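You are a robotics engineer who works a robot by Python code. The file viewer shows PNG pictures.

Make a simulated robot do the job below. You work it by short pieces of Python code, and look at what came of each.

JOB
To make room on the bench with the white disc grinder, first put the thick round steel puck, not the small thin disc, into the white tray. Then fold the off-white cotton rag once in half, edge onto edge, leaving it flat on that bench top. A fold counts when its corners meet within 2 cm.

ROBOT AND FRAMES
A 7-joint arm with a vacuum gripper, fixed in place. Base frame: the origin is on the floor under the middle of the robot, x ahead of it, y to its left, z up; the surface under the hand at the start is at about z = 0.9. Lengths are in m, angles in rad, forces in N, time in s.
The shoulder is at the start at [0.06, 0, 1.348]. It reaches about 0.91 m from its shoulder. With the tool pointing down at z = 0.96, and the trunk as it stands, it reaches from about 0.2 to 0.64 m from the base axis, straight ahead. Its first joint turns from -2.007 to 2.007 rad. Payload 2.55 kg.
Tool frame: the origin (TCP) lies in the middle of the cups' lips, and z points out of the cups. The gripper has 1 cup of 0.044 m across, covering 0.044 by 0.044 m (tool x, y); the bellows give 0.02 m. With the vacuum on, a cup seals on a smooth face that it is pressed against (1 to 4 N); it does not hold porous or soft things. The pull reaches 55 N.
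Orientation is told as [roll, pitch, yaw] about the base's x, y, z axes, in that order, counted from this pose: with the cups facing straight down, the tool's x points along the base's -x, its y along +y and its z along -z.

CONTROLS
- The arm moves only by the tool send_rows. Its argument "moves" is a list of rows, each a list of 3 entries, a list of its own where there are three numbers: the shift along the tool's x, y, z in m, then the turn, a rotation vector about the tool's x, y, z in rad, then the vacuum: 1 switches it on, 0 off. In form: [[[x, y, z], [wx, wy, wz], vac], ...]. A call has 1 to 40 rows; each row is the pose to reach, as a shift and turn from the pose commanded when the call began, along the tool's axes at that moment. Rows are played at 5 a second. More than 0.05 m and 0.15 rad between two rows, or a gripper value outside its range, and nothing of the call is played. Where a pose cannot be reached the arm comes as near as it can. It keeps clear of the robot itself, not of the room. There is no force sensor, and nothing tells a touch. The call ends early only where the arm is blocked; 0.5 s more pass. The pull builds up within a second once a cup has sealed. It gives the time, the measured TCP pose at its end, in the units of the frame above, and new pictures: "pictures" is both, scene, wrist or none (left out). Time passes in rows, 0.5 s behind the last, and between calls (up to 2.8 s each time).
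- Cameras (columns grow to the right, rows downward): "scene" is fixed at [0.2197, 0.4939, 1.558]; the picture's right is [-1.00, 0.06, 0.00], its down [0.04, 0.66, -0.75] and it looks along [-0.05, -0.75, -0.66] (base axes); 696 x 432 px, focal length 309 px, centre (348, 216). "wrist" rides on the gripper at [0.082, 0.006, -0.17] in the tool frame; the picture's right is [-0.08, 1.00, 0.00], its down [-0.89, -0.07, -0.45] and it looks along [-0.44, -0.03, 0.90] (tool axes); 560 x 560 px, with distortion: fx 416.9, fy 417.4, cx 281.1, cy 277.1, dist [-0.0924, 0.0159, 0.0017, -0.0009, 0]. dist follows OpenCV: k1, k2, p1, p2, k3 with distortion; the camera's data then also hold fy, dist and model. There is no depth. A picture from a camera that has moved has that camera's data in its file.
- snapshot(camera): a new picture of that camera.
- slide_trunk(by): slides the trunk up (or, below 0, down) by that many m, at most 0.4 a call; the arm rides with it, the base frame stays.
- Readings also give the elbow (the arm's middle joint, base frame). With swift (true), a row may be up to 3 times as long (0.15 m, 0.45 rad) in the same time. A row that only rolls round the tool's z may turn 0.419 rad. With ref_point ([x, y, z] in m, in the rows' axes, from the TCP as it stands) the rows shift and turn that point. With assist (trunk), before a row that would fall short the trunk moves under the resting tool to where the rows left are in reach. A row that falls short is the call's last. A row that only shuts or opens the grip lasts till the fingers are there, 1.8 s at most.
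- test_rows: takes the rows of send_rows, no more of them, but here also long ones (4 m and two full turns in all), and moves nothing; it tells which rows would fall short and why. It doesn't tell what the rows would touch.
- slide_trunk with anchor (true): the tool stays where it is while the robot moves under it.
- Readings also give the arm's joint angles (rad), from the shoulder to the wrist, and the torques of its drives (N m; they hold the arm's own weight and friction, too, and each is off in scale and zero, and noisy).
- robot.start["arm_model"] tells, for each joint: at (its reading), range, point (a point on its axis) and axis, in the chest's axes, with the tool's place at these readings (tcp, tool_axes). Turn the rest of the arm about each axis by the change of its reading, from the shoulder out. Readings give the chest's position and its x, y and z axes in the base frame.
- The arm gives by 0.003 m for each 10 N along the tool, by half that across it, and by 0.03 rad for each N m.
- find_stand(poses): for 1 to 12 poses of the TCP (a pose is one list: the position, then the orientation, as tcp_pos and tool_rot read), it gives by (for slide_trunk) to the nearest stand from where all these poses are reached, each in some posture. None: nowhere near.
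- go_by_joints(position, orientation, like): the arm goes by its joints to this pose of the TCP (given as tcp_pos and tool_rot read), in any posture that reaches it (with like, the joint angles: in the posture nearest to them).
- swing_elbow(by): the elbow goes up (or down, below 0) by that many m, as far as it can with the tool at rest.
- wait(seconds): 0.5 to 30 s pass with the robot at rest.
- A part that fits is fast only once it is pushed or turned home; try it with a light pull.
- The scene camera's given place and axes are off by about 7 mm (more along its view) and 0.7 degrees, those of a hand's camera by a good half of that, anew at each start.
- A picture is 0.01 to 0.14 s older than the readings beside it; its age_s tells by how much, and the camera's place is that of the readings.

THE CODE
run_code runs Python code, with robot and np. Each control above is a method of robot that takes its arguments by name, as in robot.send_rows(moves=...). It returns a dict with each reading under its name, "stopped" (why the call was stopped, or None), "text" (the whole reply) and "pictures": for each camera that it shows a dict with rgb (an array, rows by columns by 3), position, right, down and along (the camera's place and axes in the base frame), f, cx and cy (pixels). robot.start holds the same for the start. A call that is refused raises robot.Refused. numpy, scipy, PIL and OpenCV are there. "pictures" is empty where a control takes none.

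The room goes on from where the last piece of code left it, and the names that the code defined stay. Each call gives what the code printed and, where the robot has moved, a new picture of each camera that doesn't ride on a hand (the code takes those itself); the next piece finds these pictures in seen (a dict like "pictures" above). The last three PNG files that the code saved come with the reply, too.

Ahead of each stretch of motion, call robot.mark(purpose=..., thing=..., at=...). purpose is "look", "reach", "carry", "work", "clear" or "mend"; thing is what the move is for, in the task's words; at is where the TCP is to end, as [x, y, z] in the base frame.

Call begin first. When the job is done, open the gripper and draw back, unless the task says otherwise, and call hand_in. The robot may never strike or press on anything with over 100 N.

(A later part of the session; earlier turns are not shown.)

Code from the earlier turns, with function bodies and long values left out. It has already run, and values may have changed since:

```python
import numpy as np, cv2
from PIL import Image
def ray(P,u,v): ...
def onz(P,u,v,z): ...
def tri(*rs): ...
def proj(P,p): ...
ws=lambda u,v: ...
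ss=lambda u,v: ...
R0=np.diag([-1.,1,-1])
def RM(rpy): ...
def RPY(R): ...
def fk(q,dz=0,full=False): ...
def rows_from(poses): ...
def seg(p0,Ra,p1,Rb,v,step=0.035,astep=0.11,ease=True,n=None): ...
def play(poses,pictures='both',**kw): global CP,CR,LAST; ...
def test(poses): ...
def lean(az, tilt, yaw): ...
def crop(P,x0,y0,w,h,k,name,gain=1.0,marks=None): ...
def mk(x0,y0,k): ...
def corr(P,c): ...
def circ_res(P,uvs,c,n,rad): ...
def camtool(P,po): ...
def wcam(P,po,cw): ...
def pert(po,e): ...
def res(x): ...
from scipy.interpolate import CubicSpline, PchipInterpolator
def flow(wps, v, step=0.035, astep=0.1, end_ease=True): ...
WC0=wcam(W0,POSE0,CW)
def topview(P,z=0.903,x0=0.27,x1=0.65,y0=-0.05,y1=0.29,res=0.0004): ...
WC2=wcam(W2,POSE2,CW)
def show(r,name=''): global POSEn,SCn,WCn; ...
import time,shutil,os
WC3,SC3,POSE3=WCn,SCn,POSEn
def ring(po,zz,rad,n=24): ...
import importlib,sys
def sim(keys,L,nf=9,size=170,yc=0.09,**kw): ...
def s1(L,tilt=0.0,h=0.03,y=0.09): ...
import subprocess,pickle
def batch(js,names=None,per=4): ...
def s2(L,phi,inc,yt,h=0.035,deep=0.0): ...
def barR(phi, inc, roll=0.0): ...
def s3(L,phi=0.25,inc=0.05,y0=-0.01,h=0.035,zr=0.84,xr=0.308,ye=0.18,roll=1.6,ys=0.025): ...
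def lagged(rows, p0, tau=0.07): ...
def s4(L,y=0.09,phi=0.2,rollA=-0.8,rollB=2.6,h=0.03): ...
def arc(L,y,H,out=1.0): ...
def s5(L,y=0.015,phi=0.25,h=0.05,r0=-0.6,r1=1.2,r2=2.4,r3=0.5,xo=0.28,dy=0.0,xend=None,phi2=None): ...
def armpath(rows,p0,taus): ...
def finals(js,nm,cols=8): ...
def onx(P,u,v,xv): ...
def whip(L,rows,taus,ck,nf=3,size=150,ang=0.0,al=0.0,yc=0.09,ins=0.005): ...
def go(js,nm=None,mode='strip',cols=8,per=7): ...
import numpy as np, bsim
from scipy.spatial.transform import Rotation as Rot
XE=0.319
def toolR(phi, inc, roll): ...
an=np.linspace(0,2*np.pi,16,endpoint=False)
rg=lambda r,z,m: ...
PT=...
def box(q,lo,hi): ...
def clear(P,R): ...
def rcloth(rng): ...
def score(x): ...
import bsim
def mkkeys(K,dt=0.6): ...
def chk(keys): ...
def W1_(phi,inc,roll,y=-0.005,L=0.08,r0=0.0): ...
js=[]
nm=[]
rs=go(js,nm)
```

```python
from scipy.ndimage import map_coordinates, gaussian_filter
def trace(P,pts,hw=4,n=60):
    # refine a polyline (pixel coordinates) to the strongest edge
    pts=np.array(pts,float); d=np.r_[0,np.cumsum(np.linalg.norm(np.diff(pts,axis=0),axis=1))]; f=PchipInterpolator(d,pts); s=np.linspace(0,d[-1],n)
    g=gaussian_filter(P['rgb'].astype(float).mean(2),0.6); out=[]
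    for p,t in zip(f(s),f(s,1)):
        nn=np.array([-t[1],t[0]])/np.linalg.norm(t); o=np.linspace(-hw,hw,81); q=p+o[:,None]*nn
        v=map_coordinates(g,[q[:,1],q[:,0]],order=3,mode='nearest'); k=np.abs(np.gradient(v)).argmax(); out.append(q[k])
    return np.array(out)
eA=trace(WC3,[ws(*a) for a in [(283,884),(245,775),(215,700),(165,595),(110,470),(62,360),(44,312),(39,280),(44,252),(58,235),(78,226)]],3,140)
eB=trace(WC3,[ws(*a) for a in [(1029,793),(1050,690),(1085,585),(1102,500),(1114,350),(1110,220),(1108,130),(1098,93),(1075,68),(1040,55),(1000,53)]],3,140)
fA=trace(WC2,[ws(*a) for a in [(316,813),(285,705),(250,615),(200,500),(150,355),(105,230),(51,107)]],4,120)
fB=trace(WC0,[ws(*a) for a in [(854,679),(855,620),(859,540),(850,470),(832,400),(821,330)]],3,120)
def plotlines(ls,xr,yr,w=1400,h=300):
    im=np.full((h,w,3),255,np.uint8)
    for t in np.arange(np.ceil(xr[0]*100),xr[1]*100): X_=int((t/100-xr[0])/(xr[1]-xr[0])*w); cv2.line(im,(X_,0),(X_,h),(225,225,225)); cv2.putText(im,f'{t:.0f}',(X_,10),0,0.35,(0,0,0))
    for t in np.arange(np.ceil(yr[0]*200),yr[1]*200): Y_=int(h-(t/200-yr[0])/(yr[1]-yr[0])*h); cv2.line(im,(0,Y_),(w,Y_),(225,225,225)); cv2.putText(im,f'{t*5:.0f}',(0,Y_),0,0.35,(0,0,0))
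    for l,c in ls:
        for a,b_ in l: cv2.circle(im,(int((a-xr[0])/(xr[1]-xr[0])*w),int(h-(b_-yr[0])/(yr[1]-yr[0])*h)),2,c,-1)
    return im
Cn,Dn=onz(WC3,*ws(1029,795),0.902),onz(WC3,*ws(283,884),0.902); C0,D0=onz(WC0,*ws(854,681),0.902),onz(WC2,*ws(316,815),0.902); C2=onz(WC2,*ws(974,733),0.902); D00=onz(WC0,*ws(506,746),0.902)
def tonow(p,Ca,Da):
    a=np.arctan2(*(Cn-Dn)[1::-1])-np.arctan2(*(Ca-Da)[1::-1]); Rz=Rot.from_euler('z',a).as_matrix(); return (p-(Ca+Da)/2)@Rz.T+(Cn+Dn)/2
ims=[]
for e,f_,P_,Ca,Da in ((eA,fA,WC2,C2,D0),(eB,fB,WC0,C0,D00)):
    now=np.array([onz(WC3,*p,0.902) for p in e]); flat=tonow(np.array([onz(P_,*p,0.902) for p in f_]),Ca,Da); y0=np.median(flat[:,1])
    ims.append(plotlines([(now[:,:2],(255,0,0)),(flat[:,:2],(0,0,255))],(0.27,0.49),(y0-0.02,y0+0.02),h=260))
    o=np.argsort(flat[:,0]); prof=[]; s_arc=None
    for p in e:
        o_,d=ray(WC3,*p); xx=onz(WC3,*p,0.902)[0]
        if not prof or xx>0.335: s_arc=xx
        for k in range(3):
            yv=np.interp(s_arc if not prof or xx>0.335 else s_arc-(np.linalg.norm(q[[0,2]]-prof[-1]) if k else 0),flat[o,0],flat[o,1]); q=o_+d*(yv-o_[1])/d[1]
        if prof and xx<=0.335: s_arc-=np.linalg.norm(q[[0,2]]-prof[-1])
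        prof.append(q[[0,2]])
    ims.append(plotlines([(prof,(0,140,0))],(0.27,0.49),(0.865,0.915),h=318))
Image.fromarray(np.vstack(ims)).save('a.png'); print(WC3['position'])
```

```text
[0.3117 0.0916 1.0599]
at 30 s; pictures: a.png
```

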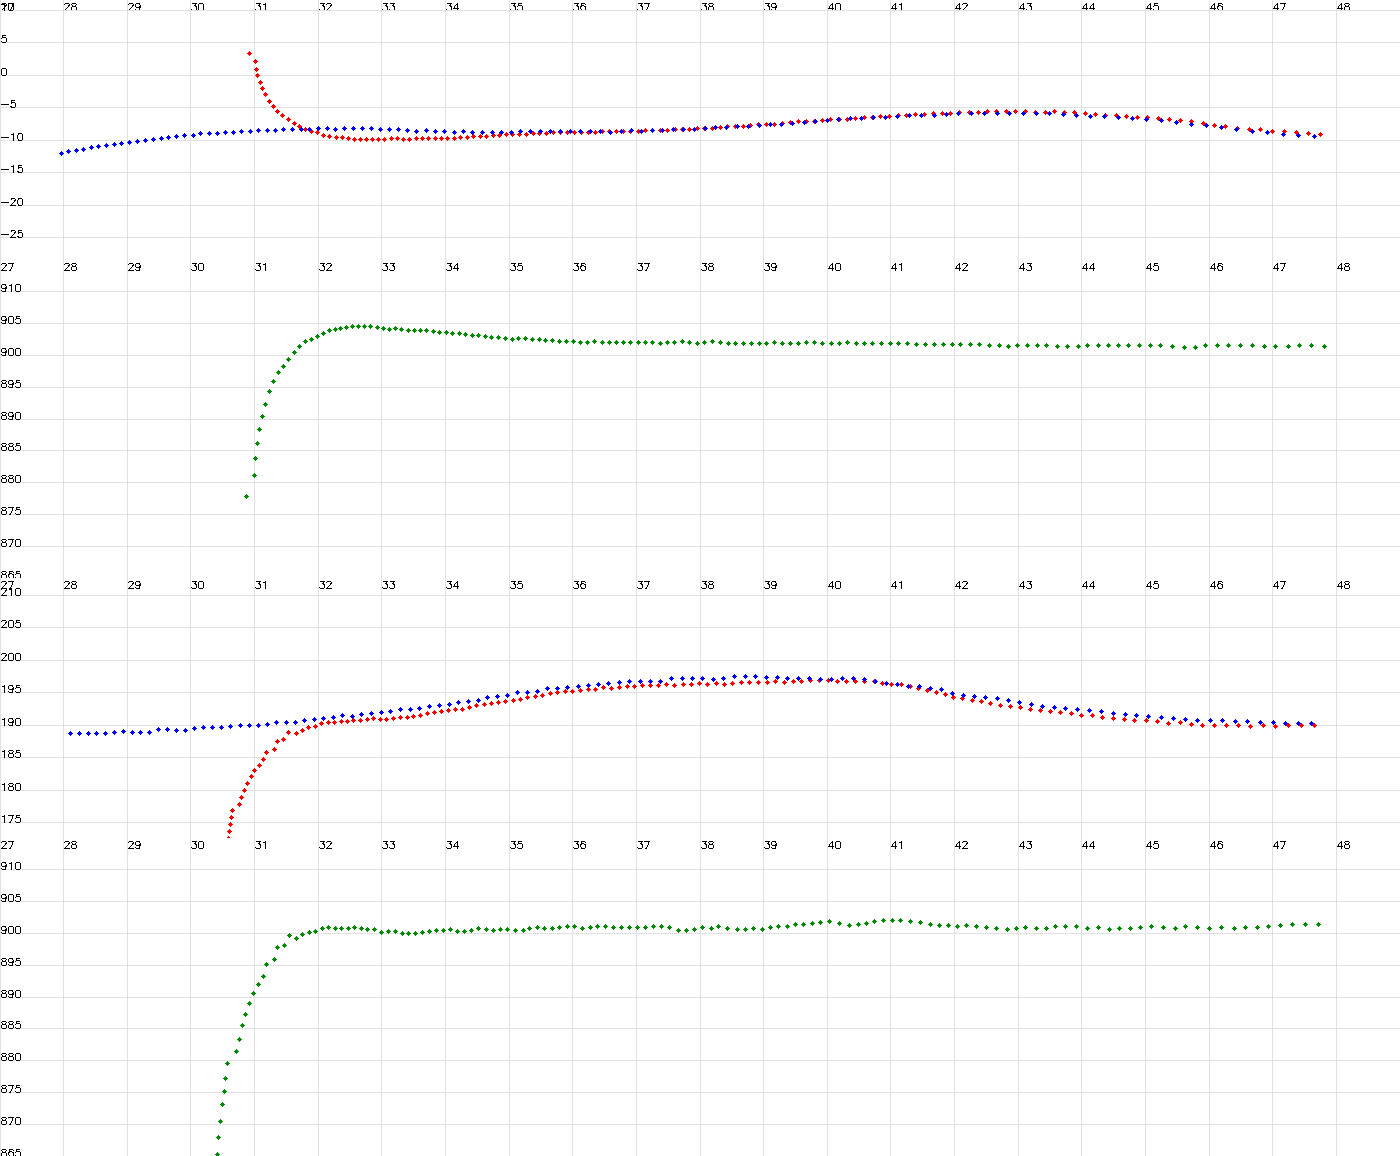

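```python
s_=open('bsim.py').read()
s_=s_.replace("s.selfc=True; s.it=0","s.selfc=True; s.it=0; s.wall=None; s.o4=s.o3+s.N; s.o5=s.o4+s.N; s.A=np.zeros((s.o5+ne,3))")
s_=s_.replace("        A=x[s.T[:,0]]; e1=","""        if s.wall is not None:
            xw,zt=s.wall; i=np.nonzero((x[:,0]>xw-0.006)&(x[:,0]<xw+0.005)&(x[:,2]<zt-rr))[0]; m=len(i); e=s.ve[i]
            out.append((s.o4+i,np.stack([i]*4,1),np.tile([1.,0,0,0],(m,1)),np.tile([-1.,0,0],(m,1)),-xw+rad[e],np.zeros((m,3)),s.mub[e],np.full(m,1.2e5)))
            cpt=np.array([xw+rr,zt-rr]); t=np.clip(dot(cpt-a,d)/dd,0,1); w=a+t[:,None]*d-cpt; dist=np.sqrt(dot(w,w))+1e-9
            i=np.nonzero(dist<rr+0.005)[0]; m=len(i); n=np.zeros((m,3)); n[:,::2]=w[i]/dist[i,None]; e=s.ee[i]; W=np.zeros((m,4)); W[:,0]=1-t[i]; W[:,1]=t[i]
            out.append((s.o5+i,s.E[i][:,[0,1,1,1]],W,n,n[:,::2]@cpt+rr+rad[e],np.zeros((m,3)),s.mub[e],np.full(m,3e4)))
        A=x[s.T[:,0]]; e1=""")
s_+='''
def runphases(js):
    # each job: list of phases (selector, keys relative to the held point)
    s=Sim([j.get('kw',{}) for j in js]); s.wall=js[0].get('wall'); sn=[]
    if 'x' in js[0]: s.x=np.concatenate([j['x'].reshape(-1,3) for j in js])
    else:
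        s.x=s.X+[0.34,-0.009,0]; s.x[:,2]=ZB+s.rad[s.ve]+np.abs(np.random.default_rng(0).normal(0,3e-4,s.N))
    s.run(None,20)
    for k in range(len(js[0]['phases'])):
        pis=[];trs=[]; T=max(j['phases'][k]['keys'][-1][0] for j in js)+0.1
        for b,j in enumerate(js):
            ph=j['phases'][k]; X=s.X[s.off[b]:s.off[b+1]]; c=np.array(ph['uv']); d=np.linalg.norm(X[:,:2]-c,axis=1)
            pi=np.nonzero(d<max(ph.get('r',0.024),np.sort(d)[1]+1e-4))[0]; p0=(s.x[pi+s.off[b]]-np.c_[X[pi,:2]-c,0*d[pi]]*ph.get('sg',1)).mean(0); p0[2]=ph.get('z',0.9035)
            pis.append(pi+s.off[b]); trs.append(resample([(t,p0+np.array(dp),R) for t,dp,R in ph['keys']],T))
        traj=(np.stack([t[0] for t in trs],1),np.stack([t[1] for t in trs],1)); steps=len(traj[0])-1; pi=np.concatenate(pis); e=s.ve[pi]
        q=s.x[pi].copy(); q[:,2]=np.minimum(q[:,2],traj[0][0][e,2]-0.0028)
        s.pin=(pi,np.einsum('ikj,ik->ij',traj[1][0][e],q-traj[0][0][e]),True)
        s.run(traj,steps,sn,set(np.linspace(0,steps-1,js[0]['phases'][k].get('nf',4)+1).astype(int)[1:])); s.pin=None; s.run(None,80); sn.append((s.x.copy(),None))
    return [dict(x=s.get(b).copy(),sn=[(s.get(b,x).copy(),None if t is None else (t[0][b],t[1][b])) for x,t in sn]) for b in range(s.B)]
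'''
open('bsim.py','w').write(s_)
w_=open('work2.py').read().replace("rs=bsim.runjobs(js)","rs=(bsim.runphases if 'phases' in js[0] else bsim.runjobs)(js)"); open('work2.py','w').write(w_)
CK=[dict(n=9,c=0.012),dict(n=11,c=0.011),dict(n=11,c=0.015),dict(n=13,c=0.012),dict(n=15,c=0.012),dict(n=13,c=0.012,shear=0.02),dict(n=13,c=0.014,mub=0.5,muc=0.5)]
js=[];nm=[]
for push in (0.06,0.1):
  for ck in CK:
    js.append(dict(kw=ck,wall=(0.541,0.929),o=(0.43,0.09,0.91),phases=[dict(uv=(-0.012,0.099),r=0.026,nf=4,keys=[(0,(0,0,0),R0),(1.5,(push,0,0),R0)]),dict(uv=(0.185,0.099),nf=5,keys=[(0,(0,0,0),R0),(2,(-0.10,0,0),R0)])])); nm.append((f'{push} {ck}',))
rs=go(js,nm)
```

```text
s 13
at 30 s; pictures: a.png, b.png
```

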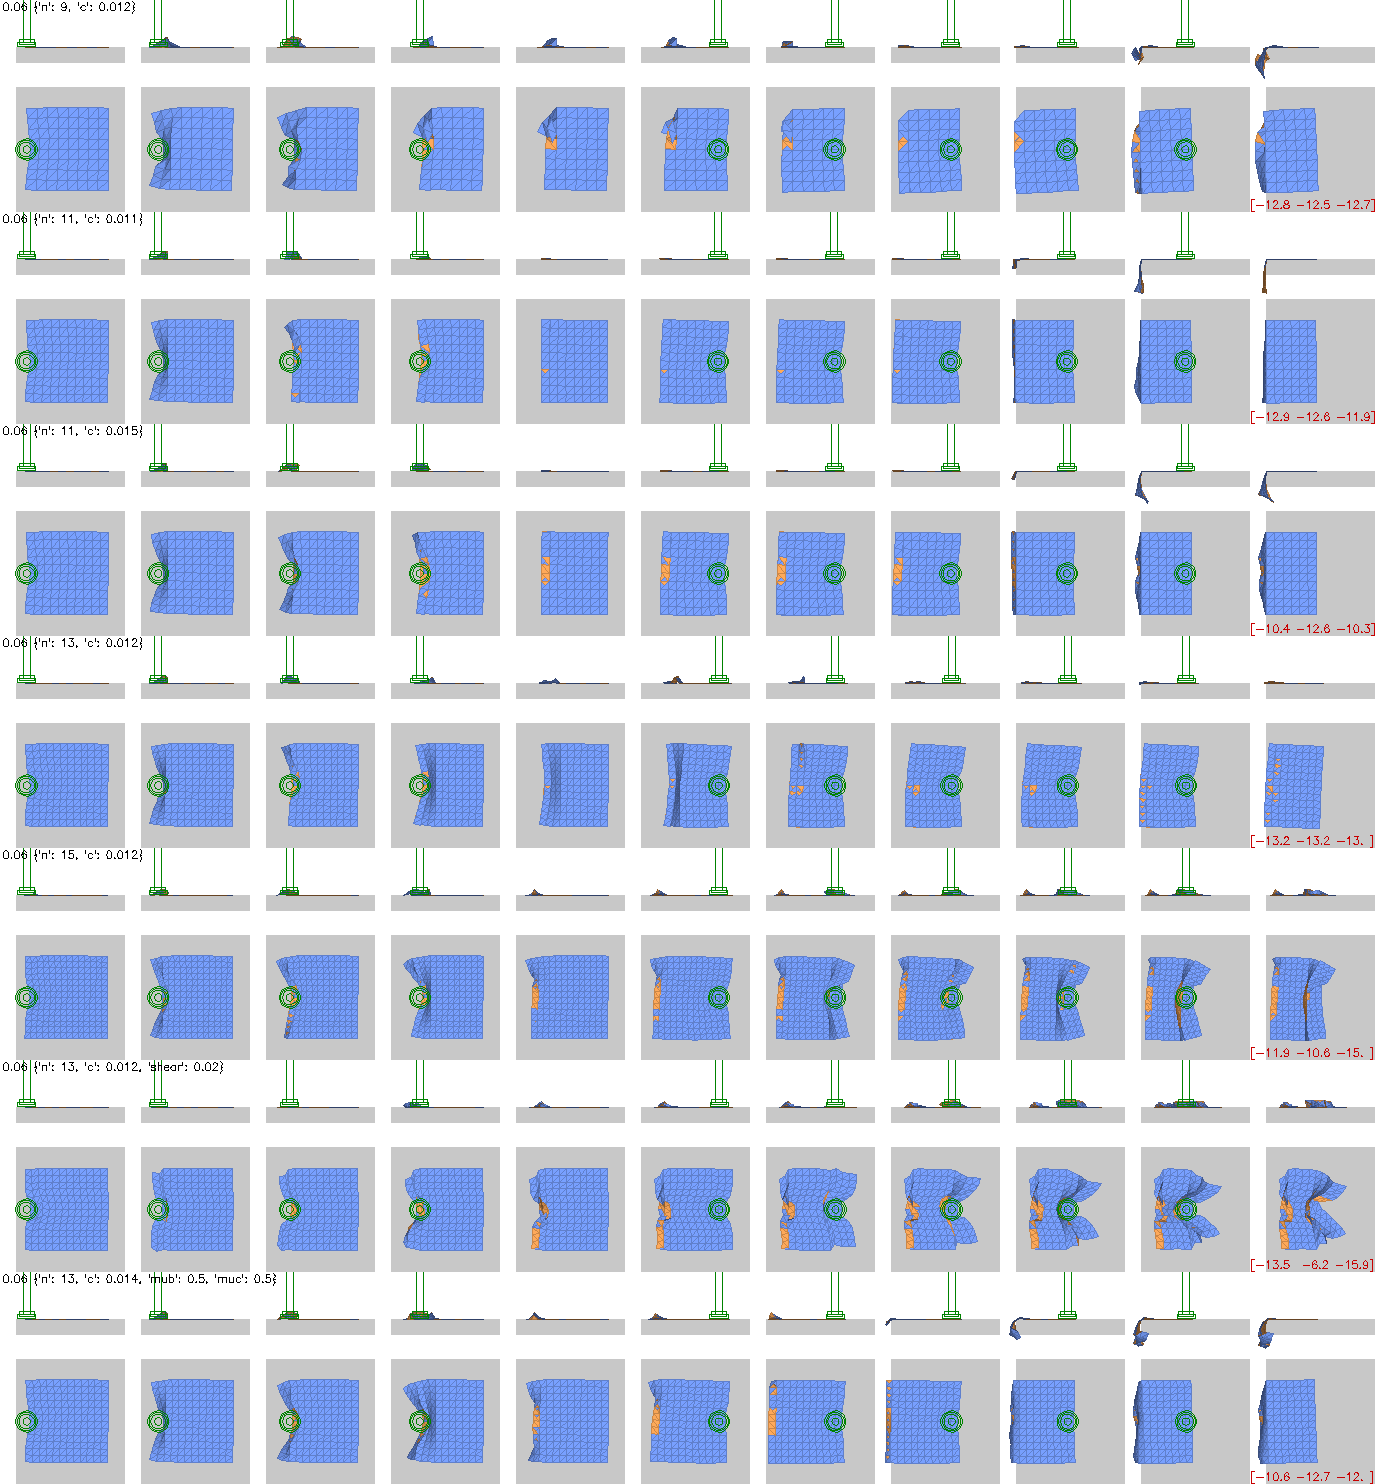

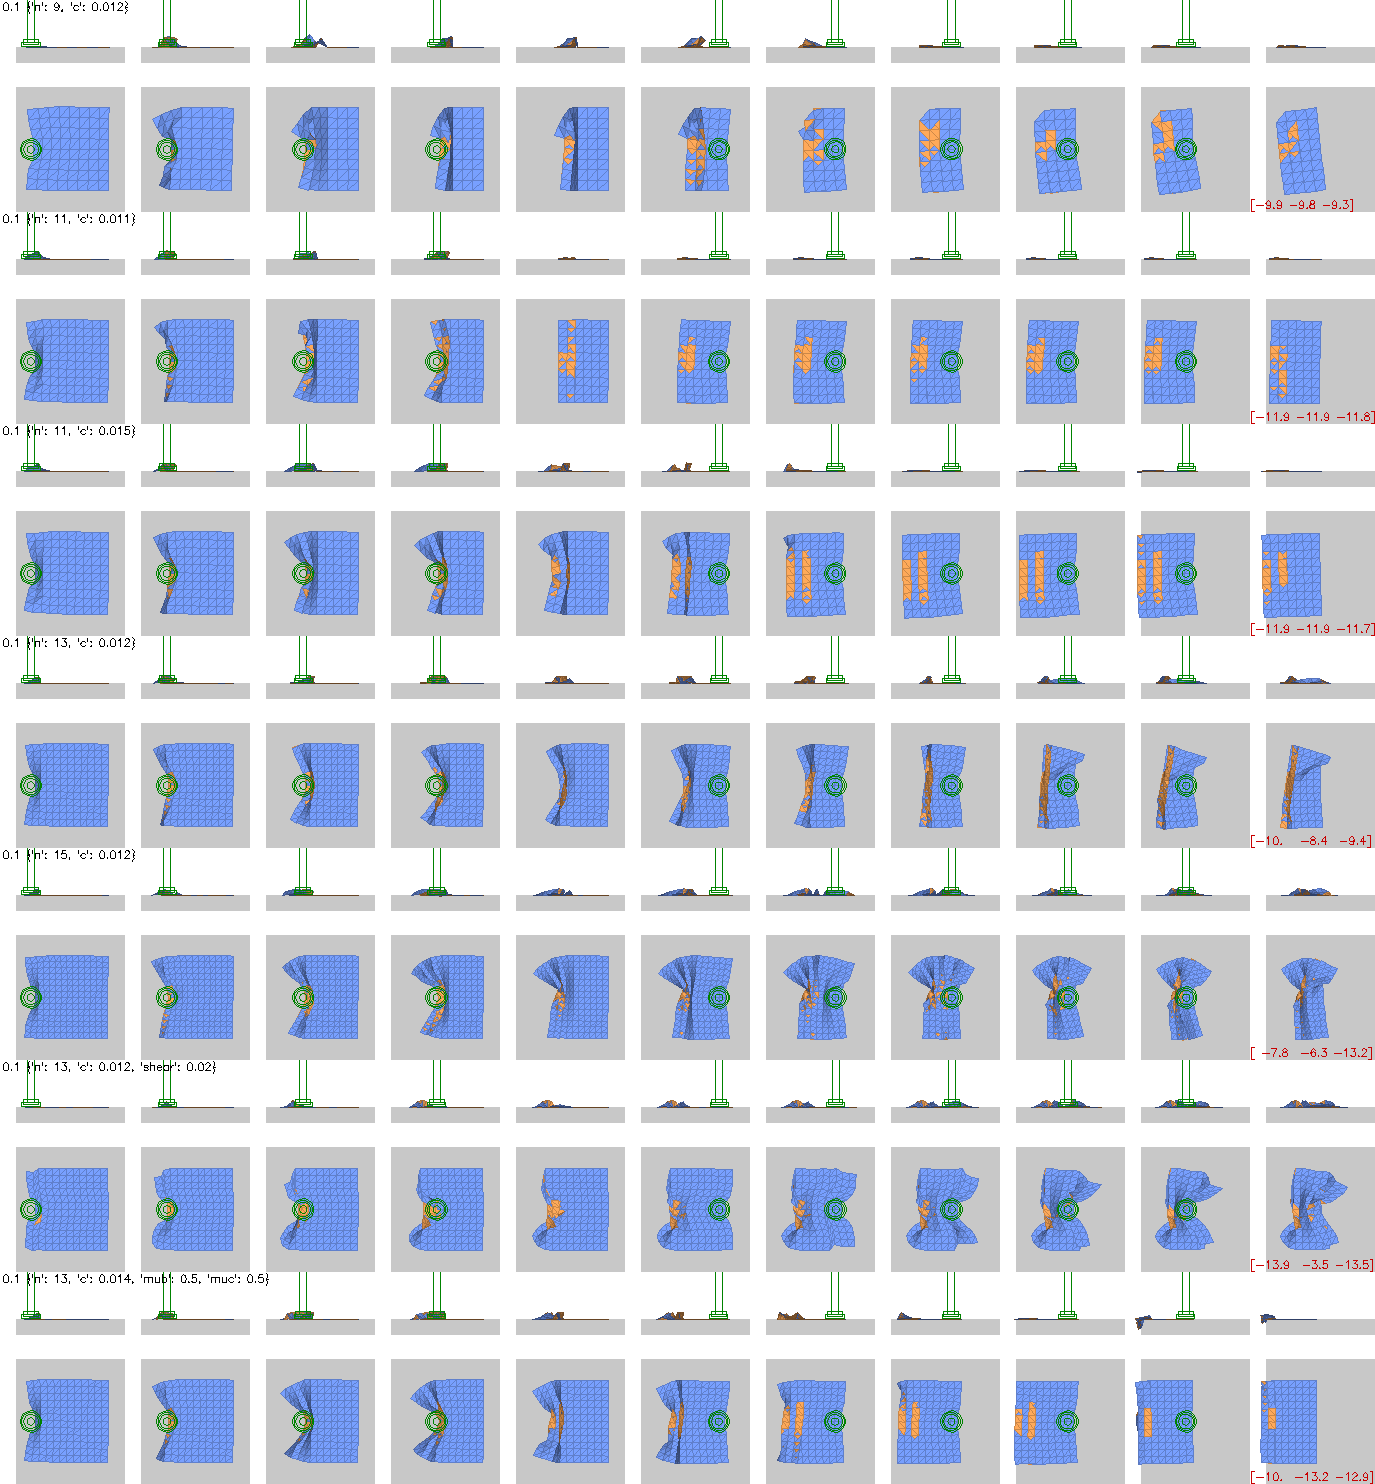

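```python
CK=[dict(n=9,c=0.012),dict(n=11,c=0.011,flip=True),dict(n=11,c=0.015,mut=1.1,mus=0.6),dict(n=13,c=0.012,mub=0.5,mut=2,mus=1.2)]
js=[];nm=[]
for L,h,rl in ((0.085,0.035,0),(0.085,0.06,0),(0.085,0.05,-2.5)):
  for ck in CK:
    y=-0.005
    K=[[0.35,y,0.835,0,0,0],[0.293,y,0.845,0,0,0],[0.285,y,0.89,0,0,0],[0.305,y,0.9+h,0,0.05,0],[0.36,y,0.9+h,0,0.1,rl*0.3],[0.41,y,0.9+h,0,0.1,rl*0.7],[0.46,y,0.93,0,0.1,rl],[0.49,y,0.94,0,0.1,rl]]
    js.append(dict(L=L,yc=0.08,keys=mkkeys(K),kw=ck,nf=12)); nm.append((f'{L} {h} {rl} {ck}',))
rs=go(js,nm,per=6); print([round(float(score(r_['x'])),3) for r_ in rs])
```

```text
s 10
[0.109, 0.103, 0.105, 0.108, 0.12, 0.11, 0.113, 0.113, 0.128, 0.094, 0.082, 0.16]
at 30 s; pictures: a.png, b.png
```

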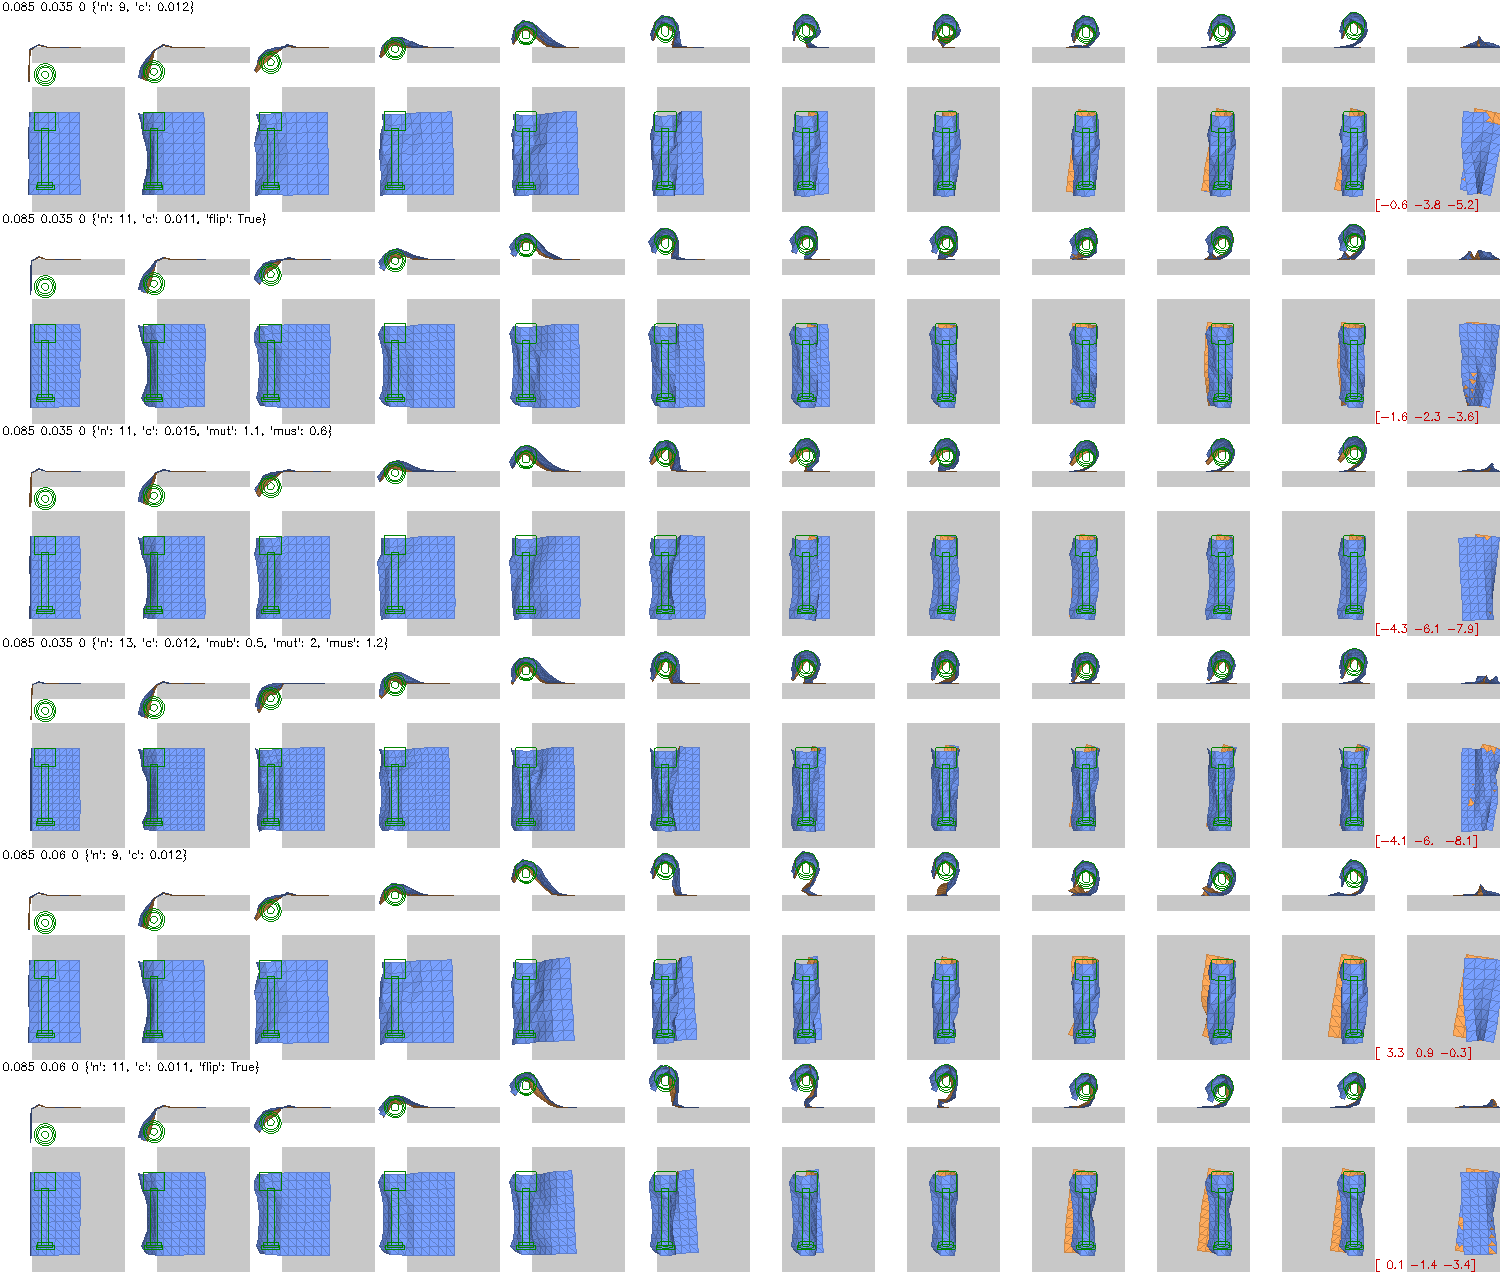

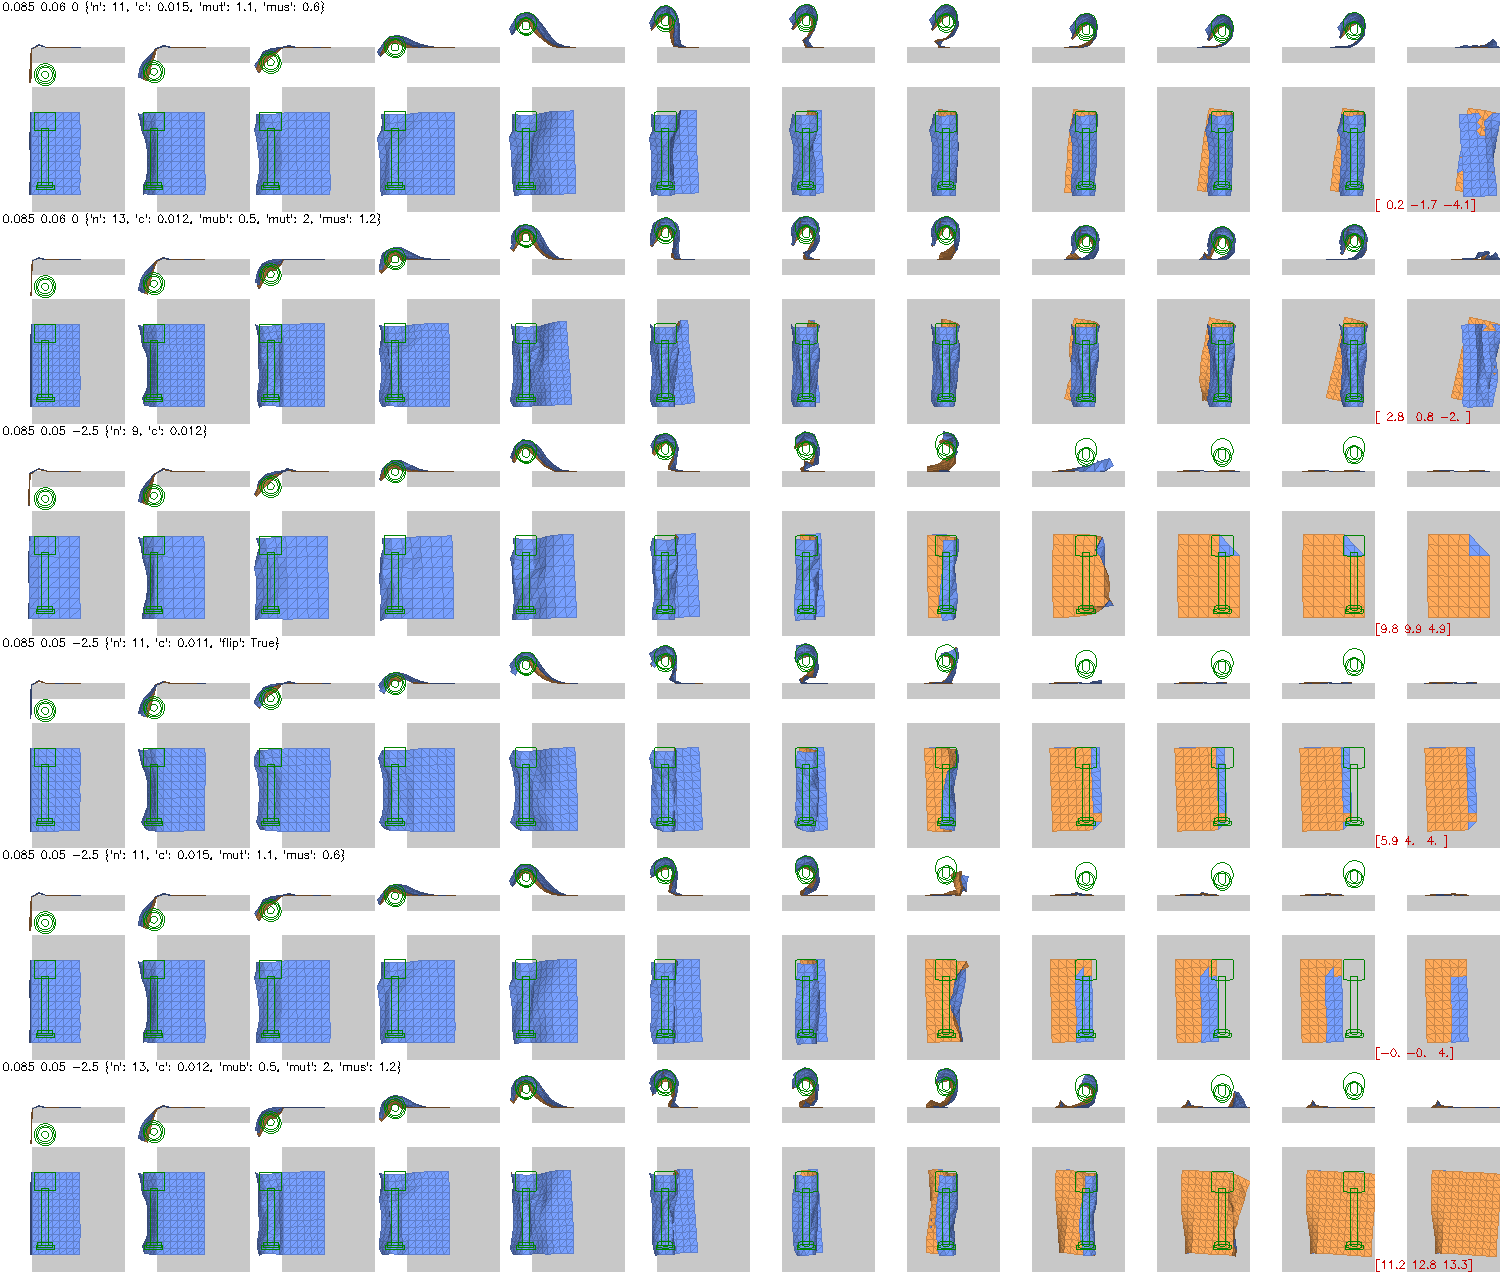

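```python
def toolRs(phi,inc,roll,sg=1):
    z=np.array([np.sin(phi)*np.cos(inc),sg*np.cos(phi)*np.cos(inc),-np.sin(inc)])
    xx=np.array([np.sin(phi)*np.sin(inc),sg*np.cos(phi)*np.sin(inc),np.cos(inc)])
    return np.array([xx,np.cross(z,xx),z]).T@Rot.from_rotvec([0,0,-sg*roll]).as_matrix()
import warnings; warnings.filterwarnings('ignore')
for sg,ys in ((1,(-0.02,0.12)),(-1,(0.11,-0.04))):
  for y in ys:
    for phi in (0.05,0.25,0.45):
        print(sg,y,phi,[robot.find_stand(poses=[[0.305,y,0.82]+RPY(toolRs(phi,inc,1.2,sg)).tolist()])['by'] for inc in (-0.3,0,0.3,0.6,0.9,1.2)])
```

```text
1 -0.02 0.05 [-0.3, -0.2, -0.1, 0.0, 0.0, 0.0]
1 -0.02 0.25 [-0.2, -0.1, -0.1, 0.0, 0.0, 0.0]
1 -0.02 0.45 [-0.2, -0.1, 0.0, 0.0, 0.0, 0.0]
1 0.12 0.05 [-0.2, -0.1, 0.0, 0.0, 0.0, 0.0]
1 0.12 0.25 [-0.2, -0.1, 0.0, 0.0, 0.0, 0.0]
1 0.12 0.45 [-0.1, -0.1, 0.0, 0.0, 0.0, 0.0]
-1 0.11 0.05 [None, -0.3, -0.2, -0.1, 0.0, 0.0]
-1 0.11 0.25 [-0.3, -0.2, -0.1, 0.0, 0.0, 0.0]
-1 0.11 0.45 [-0.3, -0.2, -0.1, 0.0, 0.0, 0.0]
-1 -0.04 0.05 [-0.2, -0.1, -0.1, 0.0, 0.0, 0.0]
-1 -0.04 0.25 [-0.2, -0.1, -0.1, 0.0, 0.0, 0.0]
-1 -0.04 0.45 [-0.2, -0.5, -0.1, 0.0, 0.0, 0.0]
at 30 s; pictures: scene
```

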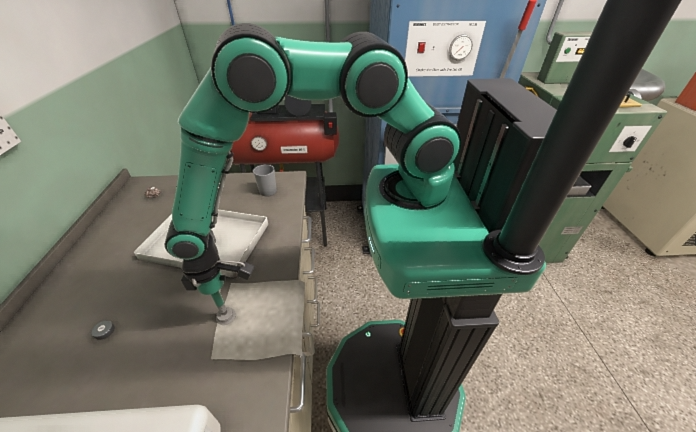

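```python
s_=open('bsim.py').read()
s_=s_.replace("for (a,b,dp) in (((1,0,0),(0,0,-1),(0,1,0)),((1,0,0),(0,-1,0),(0,0,-1))):","for (a,b,dp) in (((1,0,0),(0,0,-1),(0,1,0)),((1,0,0),(0,-1,0),(0,0,-1)))+((((0,-1,0),(0,0,-1),(1,0,0)),) if kw.get('front') else ()):")
s_=s_.replace("H=size if b[1] else int(size*0.7)","H=int(size*0.9) if b[1] else int(size*0.7)")
open('bsim.py','w').write(s_)
p_=open('plan.py').read()
i0=p_.index('def toolR'); i1=p_.index('an=np')
p_=p_[:i0]+'''def toolR(phi,inc,roll,sg=1):
    z=np.array([np.sin(phi)*np.cos(inc),sg*np.cos(phi)*np.cos(inc),-np.sin(inc)])
    xx=np.array([np.sin(phi)*np.sin(inc),sg*np.cos(phi)*np.sin(inc),np.cos(inc)])
    return np.array([xx,np.cross(z,xx),z]).T@Rot.from_rotvec([0,0,-sg*roll]).as_matrix()
'''+p_[i1:]
p_=p_.replace("[XE,-1,0.86]","[XE,-1,0.868]").replace("box(q,[-0.3,-0.2,0],[0.08,0.2,1.3])","box(q,[-0.3,-0.15,0],[0.05,0.15,1.3])")
open('plan.py','w').write(p_); exec(p_.replace('PT=','PT_=').replace('PT[','PT_['))
def chk(keys):
    P,R=bsim.resample(keys,keys[-1][0]); c=clear(P[::10],R[::10]); return f'{c.min()*1000:.0f}/{c.argmin()}'
y0=-0.045
def rod(L,r0=-2.5,rs_=2.5):
    zh=0.9-L+0.004
    return [[0.311,y0+0.005,zh-0.04,0.03,0.95,r0],[0.311,y0+0.03,zh-0.04,0.03,0.95,r0+rs_*0.6],[0.311,y0+0.05,zh-0.036,0.1,0.9,r0+rs_],[0.311,y0+0.09,zh-0.03,0.3,0.7,0],[0.311,y0+0.13,zh-0.028,0.3,0.55,0],
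       [0.308,y0+0.135,zh-0.005,0.3,0.35,0.5],[0.292,y0+0.135,0.87,0.2,0.15,1.0],[0.29,y0+0.135,0.92,0.1,0.1,1.2],[0.33,y0+0.135,0.945,0,0.1,1.2]]
CK=[dict(n=9,c=0.012),dict(n=11,c=0.014,flip=True),dict(n=13,c=0.014,mub=0.5,mut=1.2,mus=0.6)]
js=[];nm=[]
for L in (0.06,0.08):
  for ck in CK:
    keys=mkkeys(rod(L)); js.append(dict(L=L,yc=y0+0.099,keys=keys,kw=dict(ck,front=True),nf=13,o=(0.37,0.05,0.89))); nm.append((f'{L} {ck} cl{chk(keys)}',))
rs=go(js,nm,per=6)
```

```text
s 7
at 30 s; pictures: a.png
```

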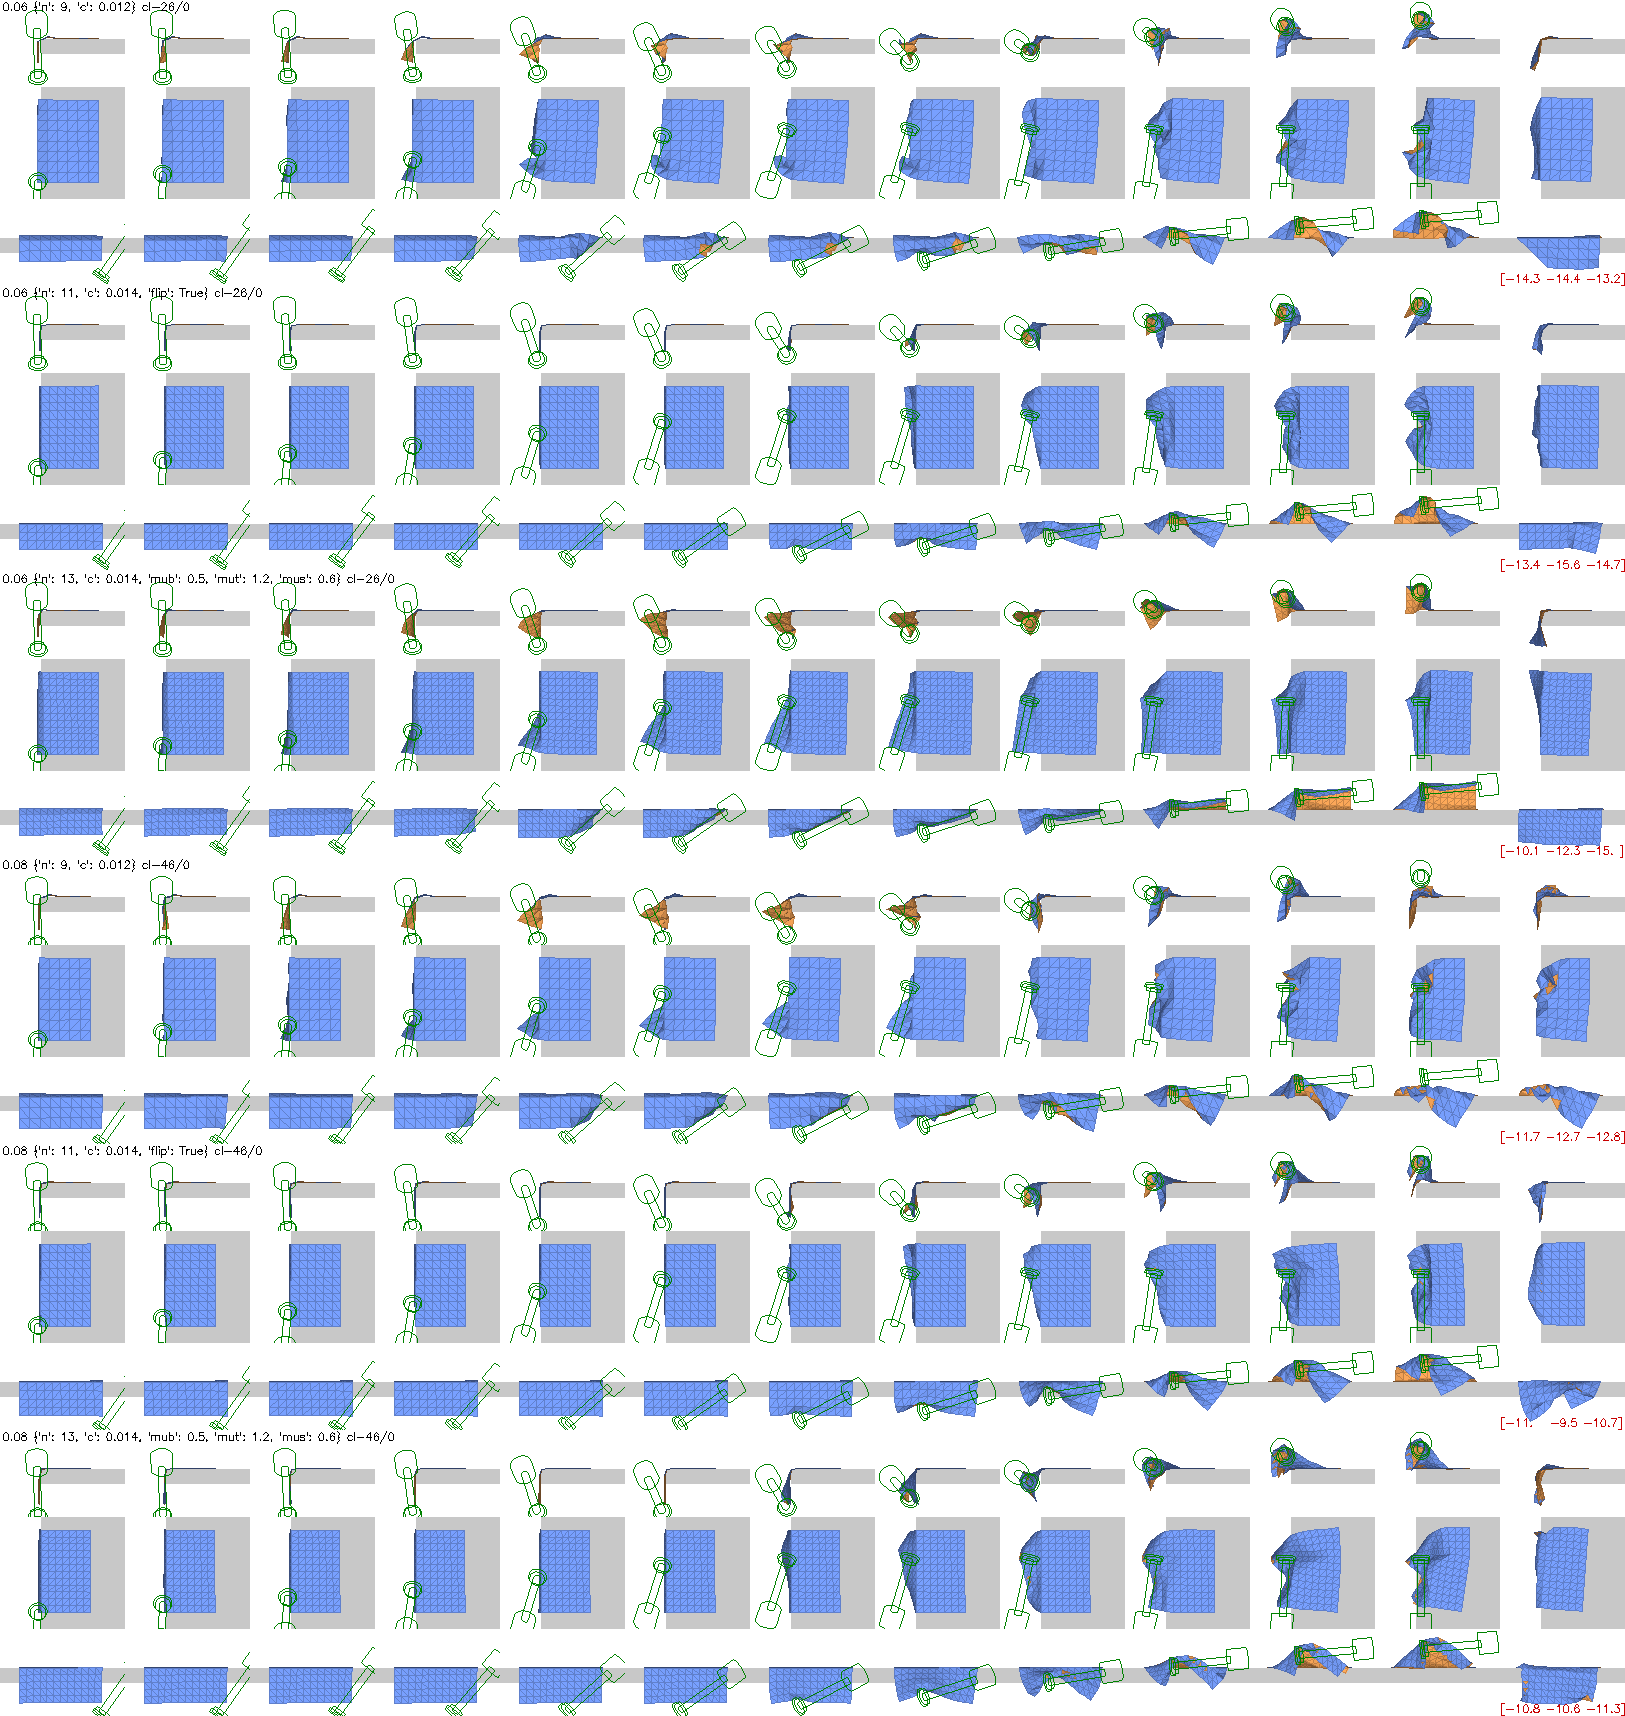

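```python
import cProfile,pstats,io
rng=np.random.default_rng(1)
js=[dict(L=0.07,yc=0.054,keys=mkkeys(rod(0.07),0.3),kw=dict(n=9,c=0.012)) for i in range(24)]
pr=cProfile.Profile(); pr.enable(); t0=time.time(); _=bsim.runjobs(js); pr.disable(); print(time.time()-t0)
st=io.StringIO(); pstats.Stats(pr,stream=st).sort_stats('tottime').print_stats(10); print(st.getvalue()[:2200])
```

```text
7.261341094970703
         1215914 function calls (1215846 primitive calls) in 7.261 seconds

   Ordered by: internal time
   List reduced from 275 to 10 due to restriction <10>

   ncalls  tottime  percall  cumtime  percall filename:lineno(function)
      661    2.055    0.003    3.186    0.005 /workdir/runs/start0/bsim.py:55(contacts)
        3    1.538    0.513    7.136    2.379 /workdir/runs/start0/bsim.py:102(run)
    17848    0.849    0.000    0.849    0.000 {built-in method scipy.sparse._sparsetools.csr_matvecs}
    31391    0.781    0.000    0.781    0.000 {built-in method numpy._core._multiarray_umath.c_einsum}
     1956    0.247    0.000    0.352    0.000 /workdir/runs/start0/bsim.py:8(ptri)
     3305    0.132    0.000    0.132    0.000 {built-in method scipy.sparse._sparsetools.csc_matvecs}
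    31391    0.125    0.000    0.975    0.000 /workdir/runs/start0/bsim.py:6(dot)
    26131    0.111    0.000    0.111    0.000 {built-in method numpy.zeros}
at 30 s; pictures: none, as the robot has not moved
```

```python
open('opt.py','w').write(r'''
import os
os.environ['OMP_NUM_THREADS']='1';os.environ['OPENBLAS_NUM_THREADS']='1'
import sys,pickle,time,numpy as np,bsim
from plan import *
from scipy.interpolate import PchipInterpolator
from scipy.ndimage import maximum_filter1d,gaussian_filter1d
def toolRv(a):
    phi,inc,roll=a.T; z=np.stack([np.sin(phi)*np.cos(inc),np.cos(phi)*np.cos(inc),-np.sin(inc)],1); xx=np.stack([np.sin(phi)*np.sin(inc),np.cos(phi)*np.sin(inc),np.cos(inc)],1); yy=np.cross(z,xx)
    c,s=np.cos(roll)[:,None],-np.sin(roll)[:,None]
    return np.stack([c*xx+s*yy,-s*xx+c*yy,z],2)
def decode(v,cfg):
    L,al=float(np.clip(v[0],0.03,cfg.get('Lmax',0.075))),float(np.clip(v[1],-0.6,0.6)); K=v[2:].reshape(-1,6).copy(); pen=abs(v[0]-L)*2
    K[:,2]-=(L-cfg['v0'][0])*np.clip((0.885-cfg['v0'][2:].reshape(-1,6)[:,2])/0.05,0,1)
    K[:,4]=np.clip(K[:,4],-0.3,1.5); K[:,3]=np.clip(K[:,3],-0.5,0.9)
    K=np.vstack([K[0]-[0.03,0,0,0,0,0],K]); ts=np.r_[0,0.25+cfg['dt']*np.arange(len(K)-1)]
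    if cfg['obj']=='full': K=np.vstack([K,K[-1]+[0.03,0,0.04,0,0,0]]); ts=np.r_[ts,ts[-1]+0.3]
    else: K=np.vstack([K,K[-1]]); ts=np.r_[ts,ts[-1]+0.15]
    tt=np.arange(0,ts[-1]+1e-6,0.05); Y=PchipInterpolator(ts,K)(tt); P=Y[:,:3].copy(); R=toolRv(Y[:,3:]); sh=np.zeros(len(tt))
    for it in range(4):
        c=clear(P,R); bad=c<-1e-4
        if not bad.any(): break
        g=np.zeros_like(P); g[bad]=np.stack([clear(P[bad]+[0.002,0,0],R[bad])-c[bad],0*c[bad],clear(P[bad]+[0,0,0.002],R[bad])-c[bad]],1)
        g[(np.abs(g).sum(1)<5e-4)|(g[:,2]<0)|(P[:,2]<0.885)]=[-1,0,0]; g/=np.linalg.norm(g,axis=1)[:,None]; d=g*np.maximum(-c,0)[:,None]
        d=np.sign(d.sum(0))*gaussian_filter1d(maximum_filter1d(np.abs(d),3,axis=0),0.8,axis=0,mode='nearest'); P+=d; sh+=np.linalg.norm(d,axis=1)
    pen+=0.25*sh.mean()+5*max(0,-clear(P,R).min()-0.001)+0.02*max(0,np.ptp(Y[:,5])-5.0)
    return L,al,[(t,p,r) for t,p,r in zip(tt,P,R)],pen,np.c_[P,Y[:,3:]]
def cost(r,cfg):
    if cfg['obj']=='full':
        lift=max(min(x[0,:,2].mean(),0.94) for x,t in r['sn'])
        return score(r['x'])-0.3*(lift-0.94)
    x,(p,R)=r['sn'][-2]
    if not np.isfinite(x).all() or x[...,2].mean()<0.82: return 0.15
    ax=R[:,2]; out=np.cross(Z,ax); out/=np.linalg.norm(out); up=np.cross(ax,out); w=x[0]-p
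    e=np.hypot(np.minimum(w@out-0.01,0),np.maximum(-(w@up)-0.03,0)); w2=x-p; n=len(x)
    top=np.array([np.where(np.abs(w2[:,j]@out)<0.016,w2[:,j]@up,-0.05).max() for j in range(n)]); e2=np.maximum(0.008-top,0)
    return e.mean()+0.3*e.max()+e2.mean()+0.3*e2.max()+0.15*abs(np.linalg.norm(x[0,0]-x[0,-1])-0.198)+0.5*np.maximum(x[-1,:,2]-0.905,0).mean()+0.5*max(0,0.935-p[2])
Z=np.array([0,0,1.])
def mkjob(v,cfg,kw,jit):
    L,al,keys,pen,Y=decode(v,cfg)
    return dict(L=L+jit[3],al=al,yc=cfg['yc'],keys=[(t,p+jit[:3],r) for t,p,r in keys],kw=kw,nf=9,sig=2,pen=pen)
def rj(rng): return rng.normal(0,1,4)*[0.001,0.002,0.0015,0.003]
if __name__=='__main__':
    name=sys.argv[1]; cfg=pickle.load(open(name+'.cfg','rb')); rng=np.random.default_rng(int(time.time())%10000); sc=cfg['scale']; n=len(sc); lam=64; mu=24
    m=cfg.get('m',cfg['v0']).copy(); C=cfg.get('C',np.eye(n)); sig=cfg.get('sig',1.0); w=np.log(mu+0.5)-np.log(np.arange(1,mu+1)); w/=w.sum(); me=1/(w@w); pc=np.zeros(n); hist=[]
    for g in range(cfg['gens']):
        if os.path.exists(name+'.stop'): break
        A=np.linalg.cholesky(C); z=rng.normal(size=(lam//2,n))@A.T; z=np.stack([z,-z],1).reshape(lam,n); f=np.zeros(lam); raw=np.zeros(lam)
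        for b in range(0,lam,32):
            js=[]
            for k in range(4):
                kw=rcloth(rng); jit=rj(rng); js+=[mkjob(m+sig*sc*z[b+8*k+i],cfg,kw,jit) for i in range(8)]
            with np.errstate(all='ignore'):
                try: rs=bsim.runjobs(js); c=np.array([cost(r,cfg) for r in rs])
                except Exception as e: c=np.full(32,0.1)
            raw[b:b+32]=c; c=(c+[j['pen'] for j in js]).reshape(4,8); f[b:b+32]=(c-0.7*c.mean(1,keepdims=True)).ravel()
        o=np.argsort(f)[:mu]; y=w@z[o]; m=m+sig*sc*y; pc=0.85*pc+np.sqrt(0.15*1.85*me)*y
        C=0.945*C+0.05*(z[o].T*w)@z[o]+0.005*np.outer(pc,pc); sig=max(sig*cfg.get('decay',0.985),0.25)
        hist.append((raw.mean(),np.median(raw),raw.min(),(raw<cfg['good']).mean())); pickle.dump(dict(m=m,C=C,sig=sig,hist=hist),open(name+'.tmp','wb')); os.replace(name+'.tmp',name+'.out')
''')
p_=open('plan.py').read().replace("rng.choice([8,9,9,10,11])","rng.choice([9,10,11,11,12])").replace("mus=rng.uniform(0.7,1.2)","mus=rng.uniform(0.6,1.2)").replace("mub=rng.uniform(0.5,1.0)","mub=rng.uniform(0.4,0.9)").replace("mut=rng.uniform(1.1,2.0)","mut=rng.uniform(1.0,1.8)").replace("c=rng.uniform(0.009,0.017)","c=rng.uniform(0.011,0.017)").replace("rng.choice([1,1,0.1])","rng.choice([1,1,1,0.2])")
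open('plan.py','w').write(p_)
import opt
PROCS={}
def launch(name,K,L,obj,al=0.0,dt=0.45,yc=0.054,gens=200,**kw):
    K=np.array(K,float); cfg=dict(v0=np.r_[L,al,K.ravel()],scale=np.r_[0.006,0.06,np.tile([0.005,0.012,0.007,0.08,0.12,0.45],len(K))],dt=dt,yc=yc,obj=obj,gens=gens,good=0.035 if obj=='full' else 0.025); cfg.update(kw)
    pickle.dump(cfg,open(name+'.cfg','wb'))
    if os.path.exists(name+'.stop'): os.remove(name+'.stop')
    PROCS[name]=subprocess.Popen([sys.executable,'opt.py',name],stdout=open(name+'.log','w'),stderr=subprocess.STDOUT); return cfg
def status(*names,k=5):
    for nme in names:
        if os.path.exists(nme+'.out'):
            h=np.array(pickle.load(open(nme+'.out','rb'))['hist']); print(nme,len(h),PROCS[nme].poll()); print(np.array([h[i:i+k].mean(0) for i in range(0,len(h),k)]).T[[0,2,3]].round(3))
        else: print(nme,'none',open(nme+'.log').read()[-600:])
y0=-0.045
KA=[[0.311,y0+0.005,0.815,0.03,1.15,-2.5],[0.311,y0+0.03,0.815,0.03,1.15,-1.0],[0.311,y0+0.055,0.815,0.2,1.0,0],[0.311,y0+0.09,0.815,0.35,0.7,0],[0.311,y0+0.13,0.816,0.33,0.55,0],[0.308,y0+0.135,0.838,0.3,0.35,0.5],[0.292,y0+0.135,0.875,0.25,0.15,1.0],[0.30,y0+0.135,0.945,0.1,0.1,1.4]]
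launch('A',KA,0.06,'bar')
yb=y0+0.175
KB=[[0.308,yb,0.805,0.4,0,-0.2],[0.304,yb,0.835,0.4,0,1.0],[0.285,yb,0.86,0.4,-0.05,1.8],[0.275,yb,0.9,0.3,-0.05,2.3],[0.295,yb,0.95,0.2,0.1,2.3],[0.36,yb,0.965,0.1,0.25,2.0],[0.45,yb,0.94,0.2,0.3,0.8]]
launch('B',KB,0.07,'full')
time.sleep(200); status('A','B',k=1)
```

```text
A 5 None
[[0.122 0.1   0.113 0.096 0.1  ]
 [0.076 0.06  0.072 0.052 0.066]
 [0.    0.    0.    0.    0.   ]]
B 5 None
[[0.134 0.125 0.13  0.108 0.113]
 [0.069 0.037 0.055 0.025 0.044]
 [0.    0.    0.    0.016 0.   ]]
at 30 s; pictures: none, as the robot has not moved
```

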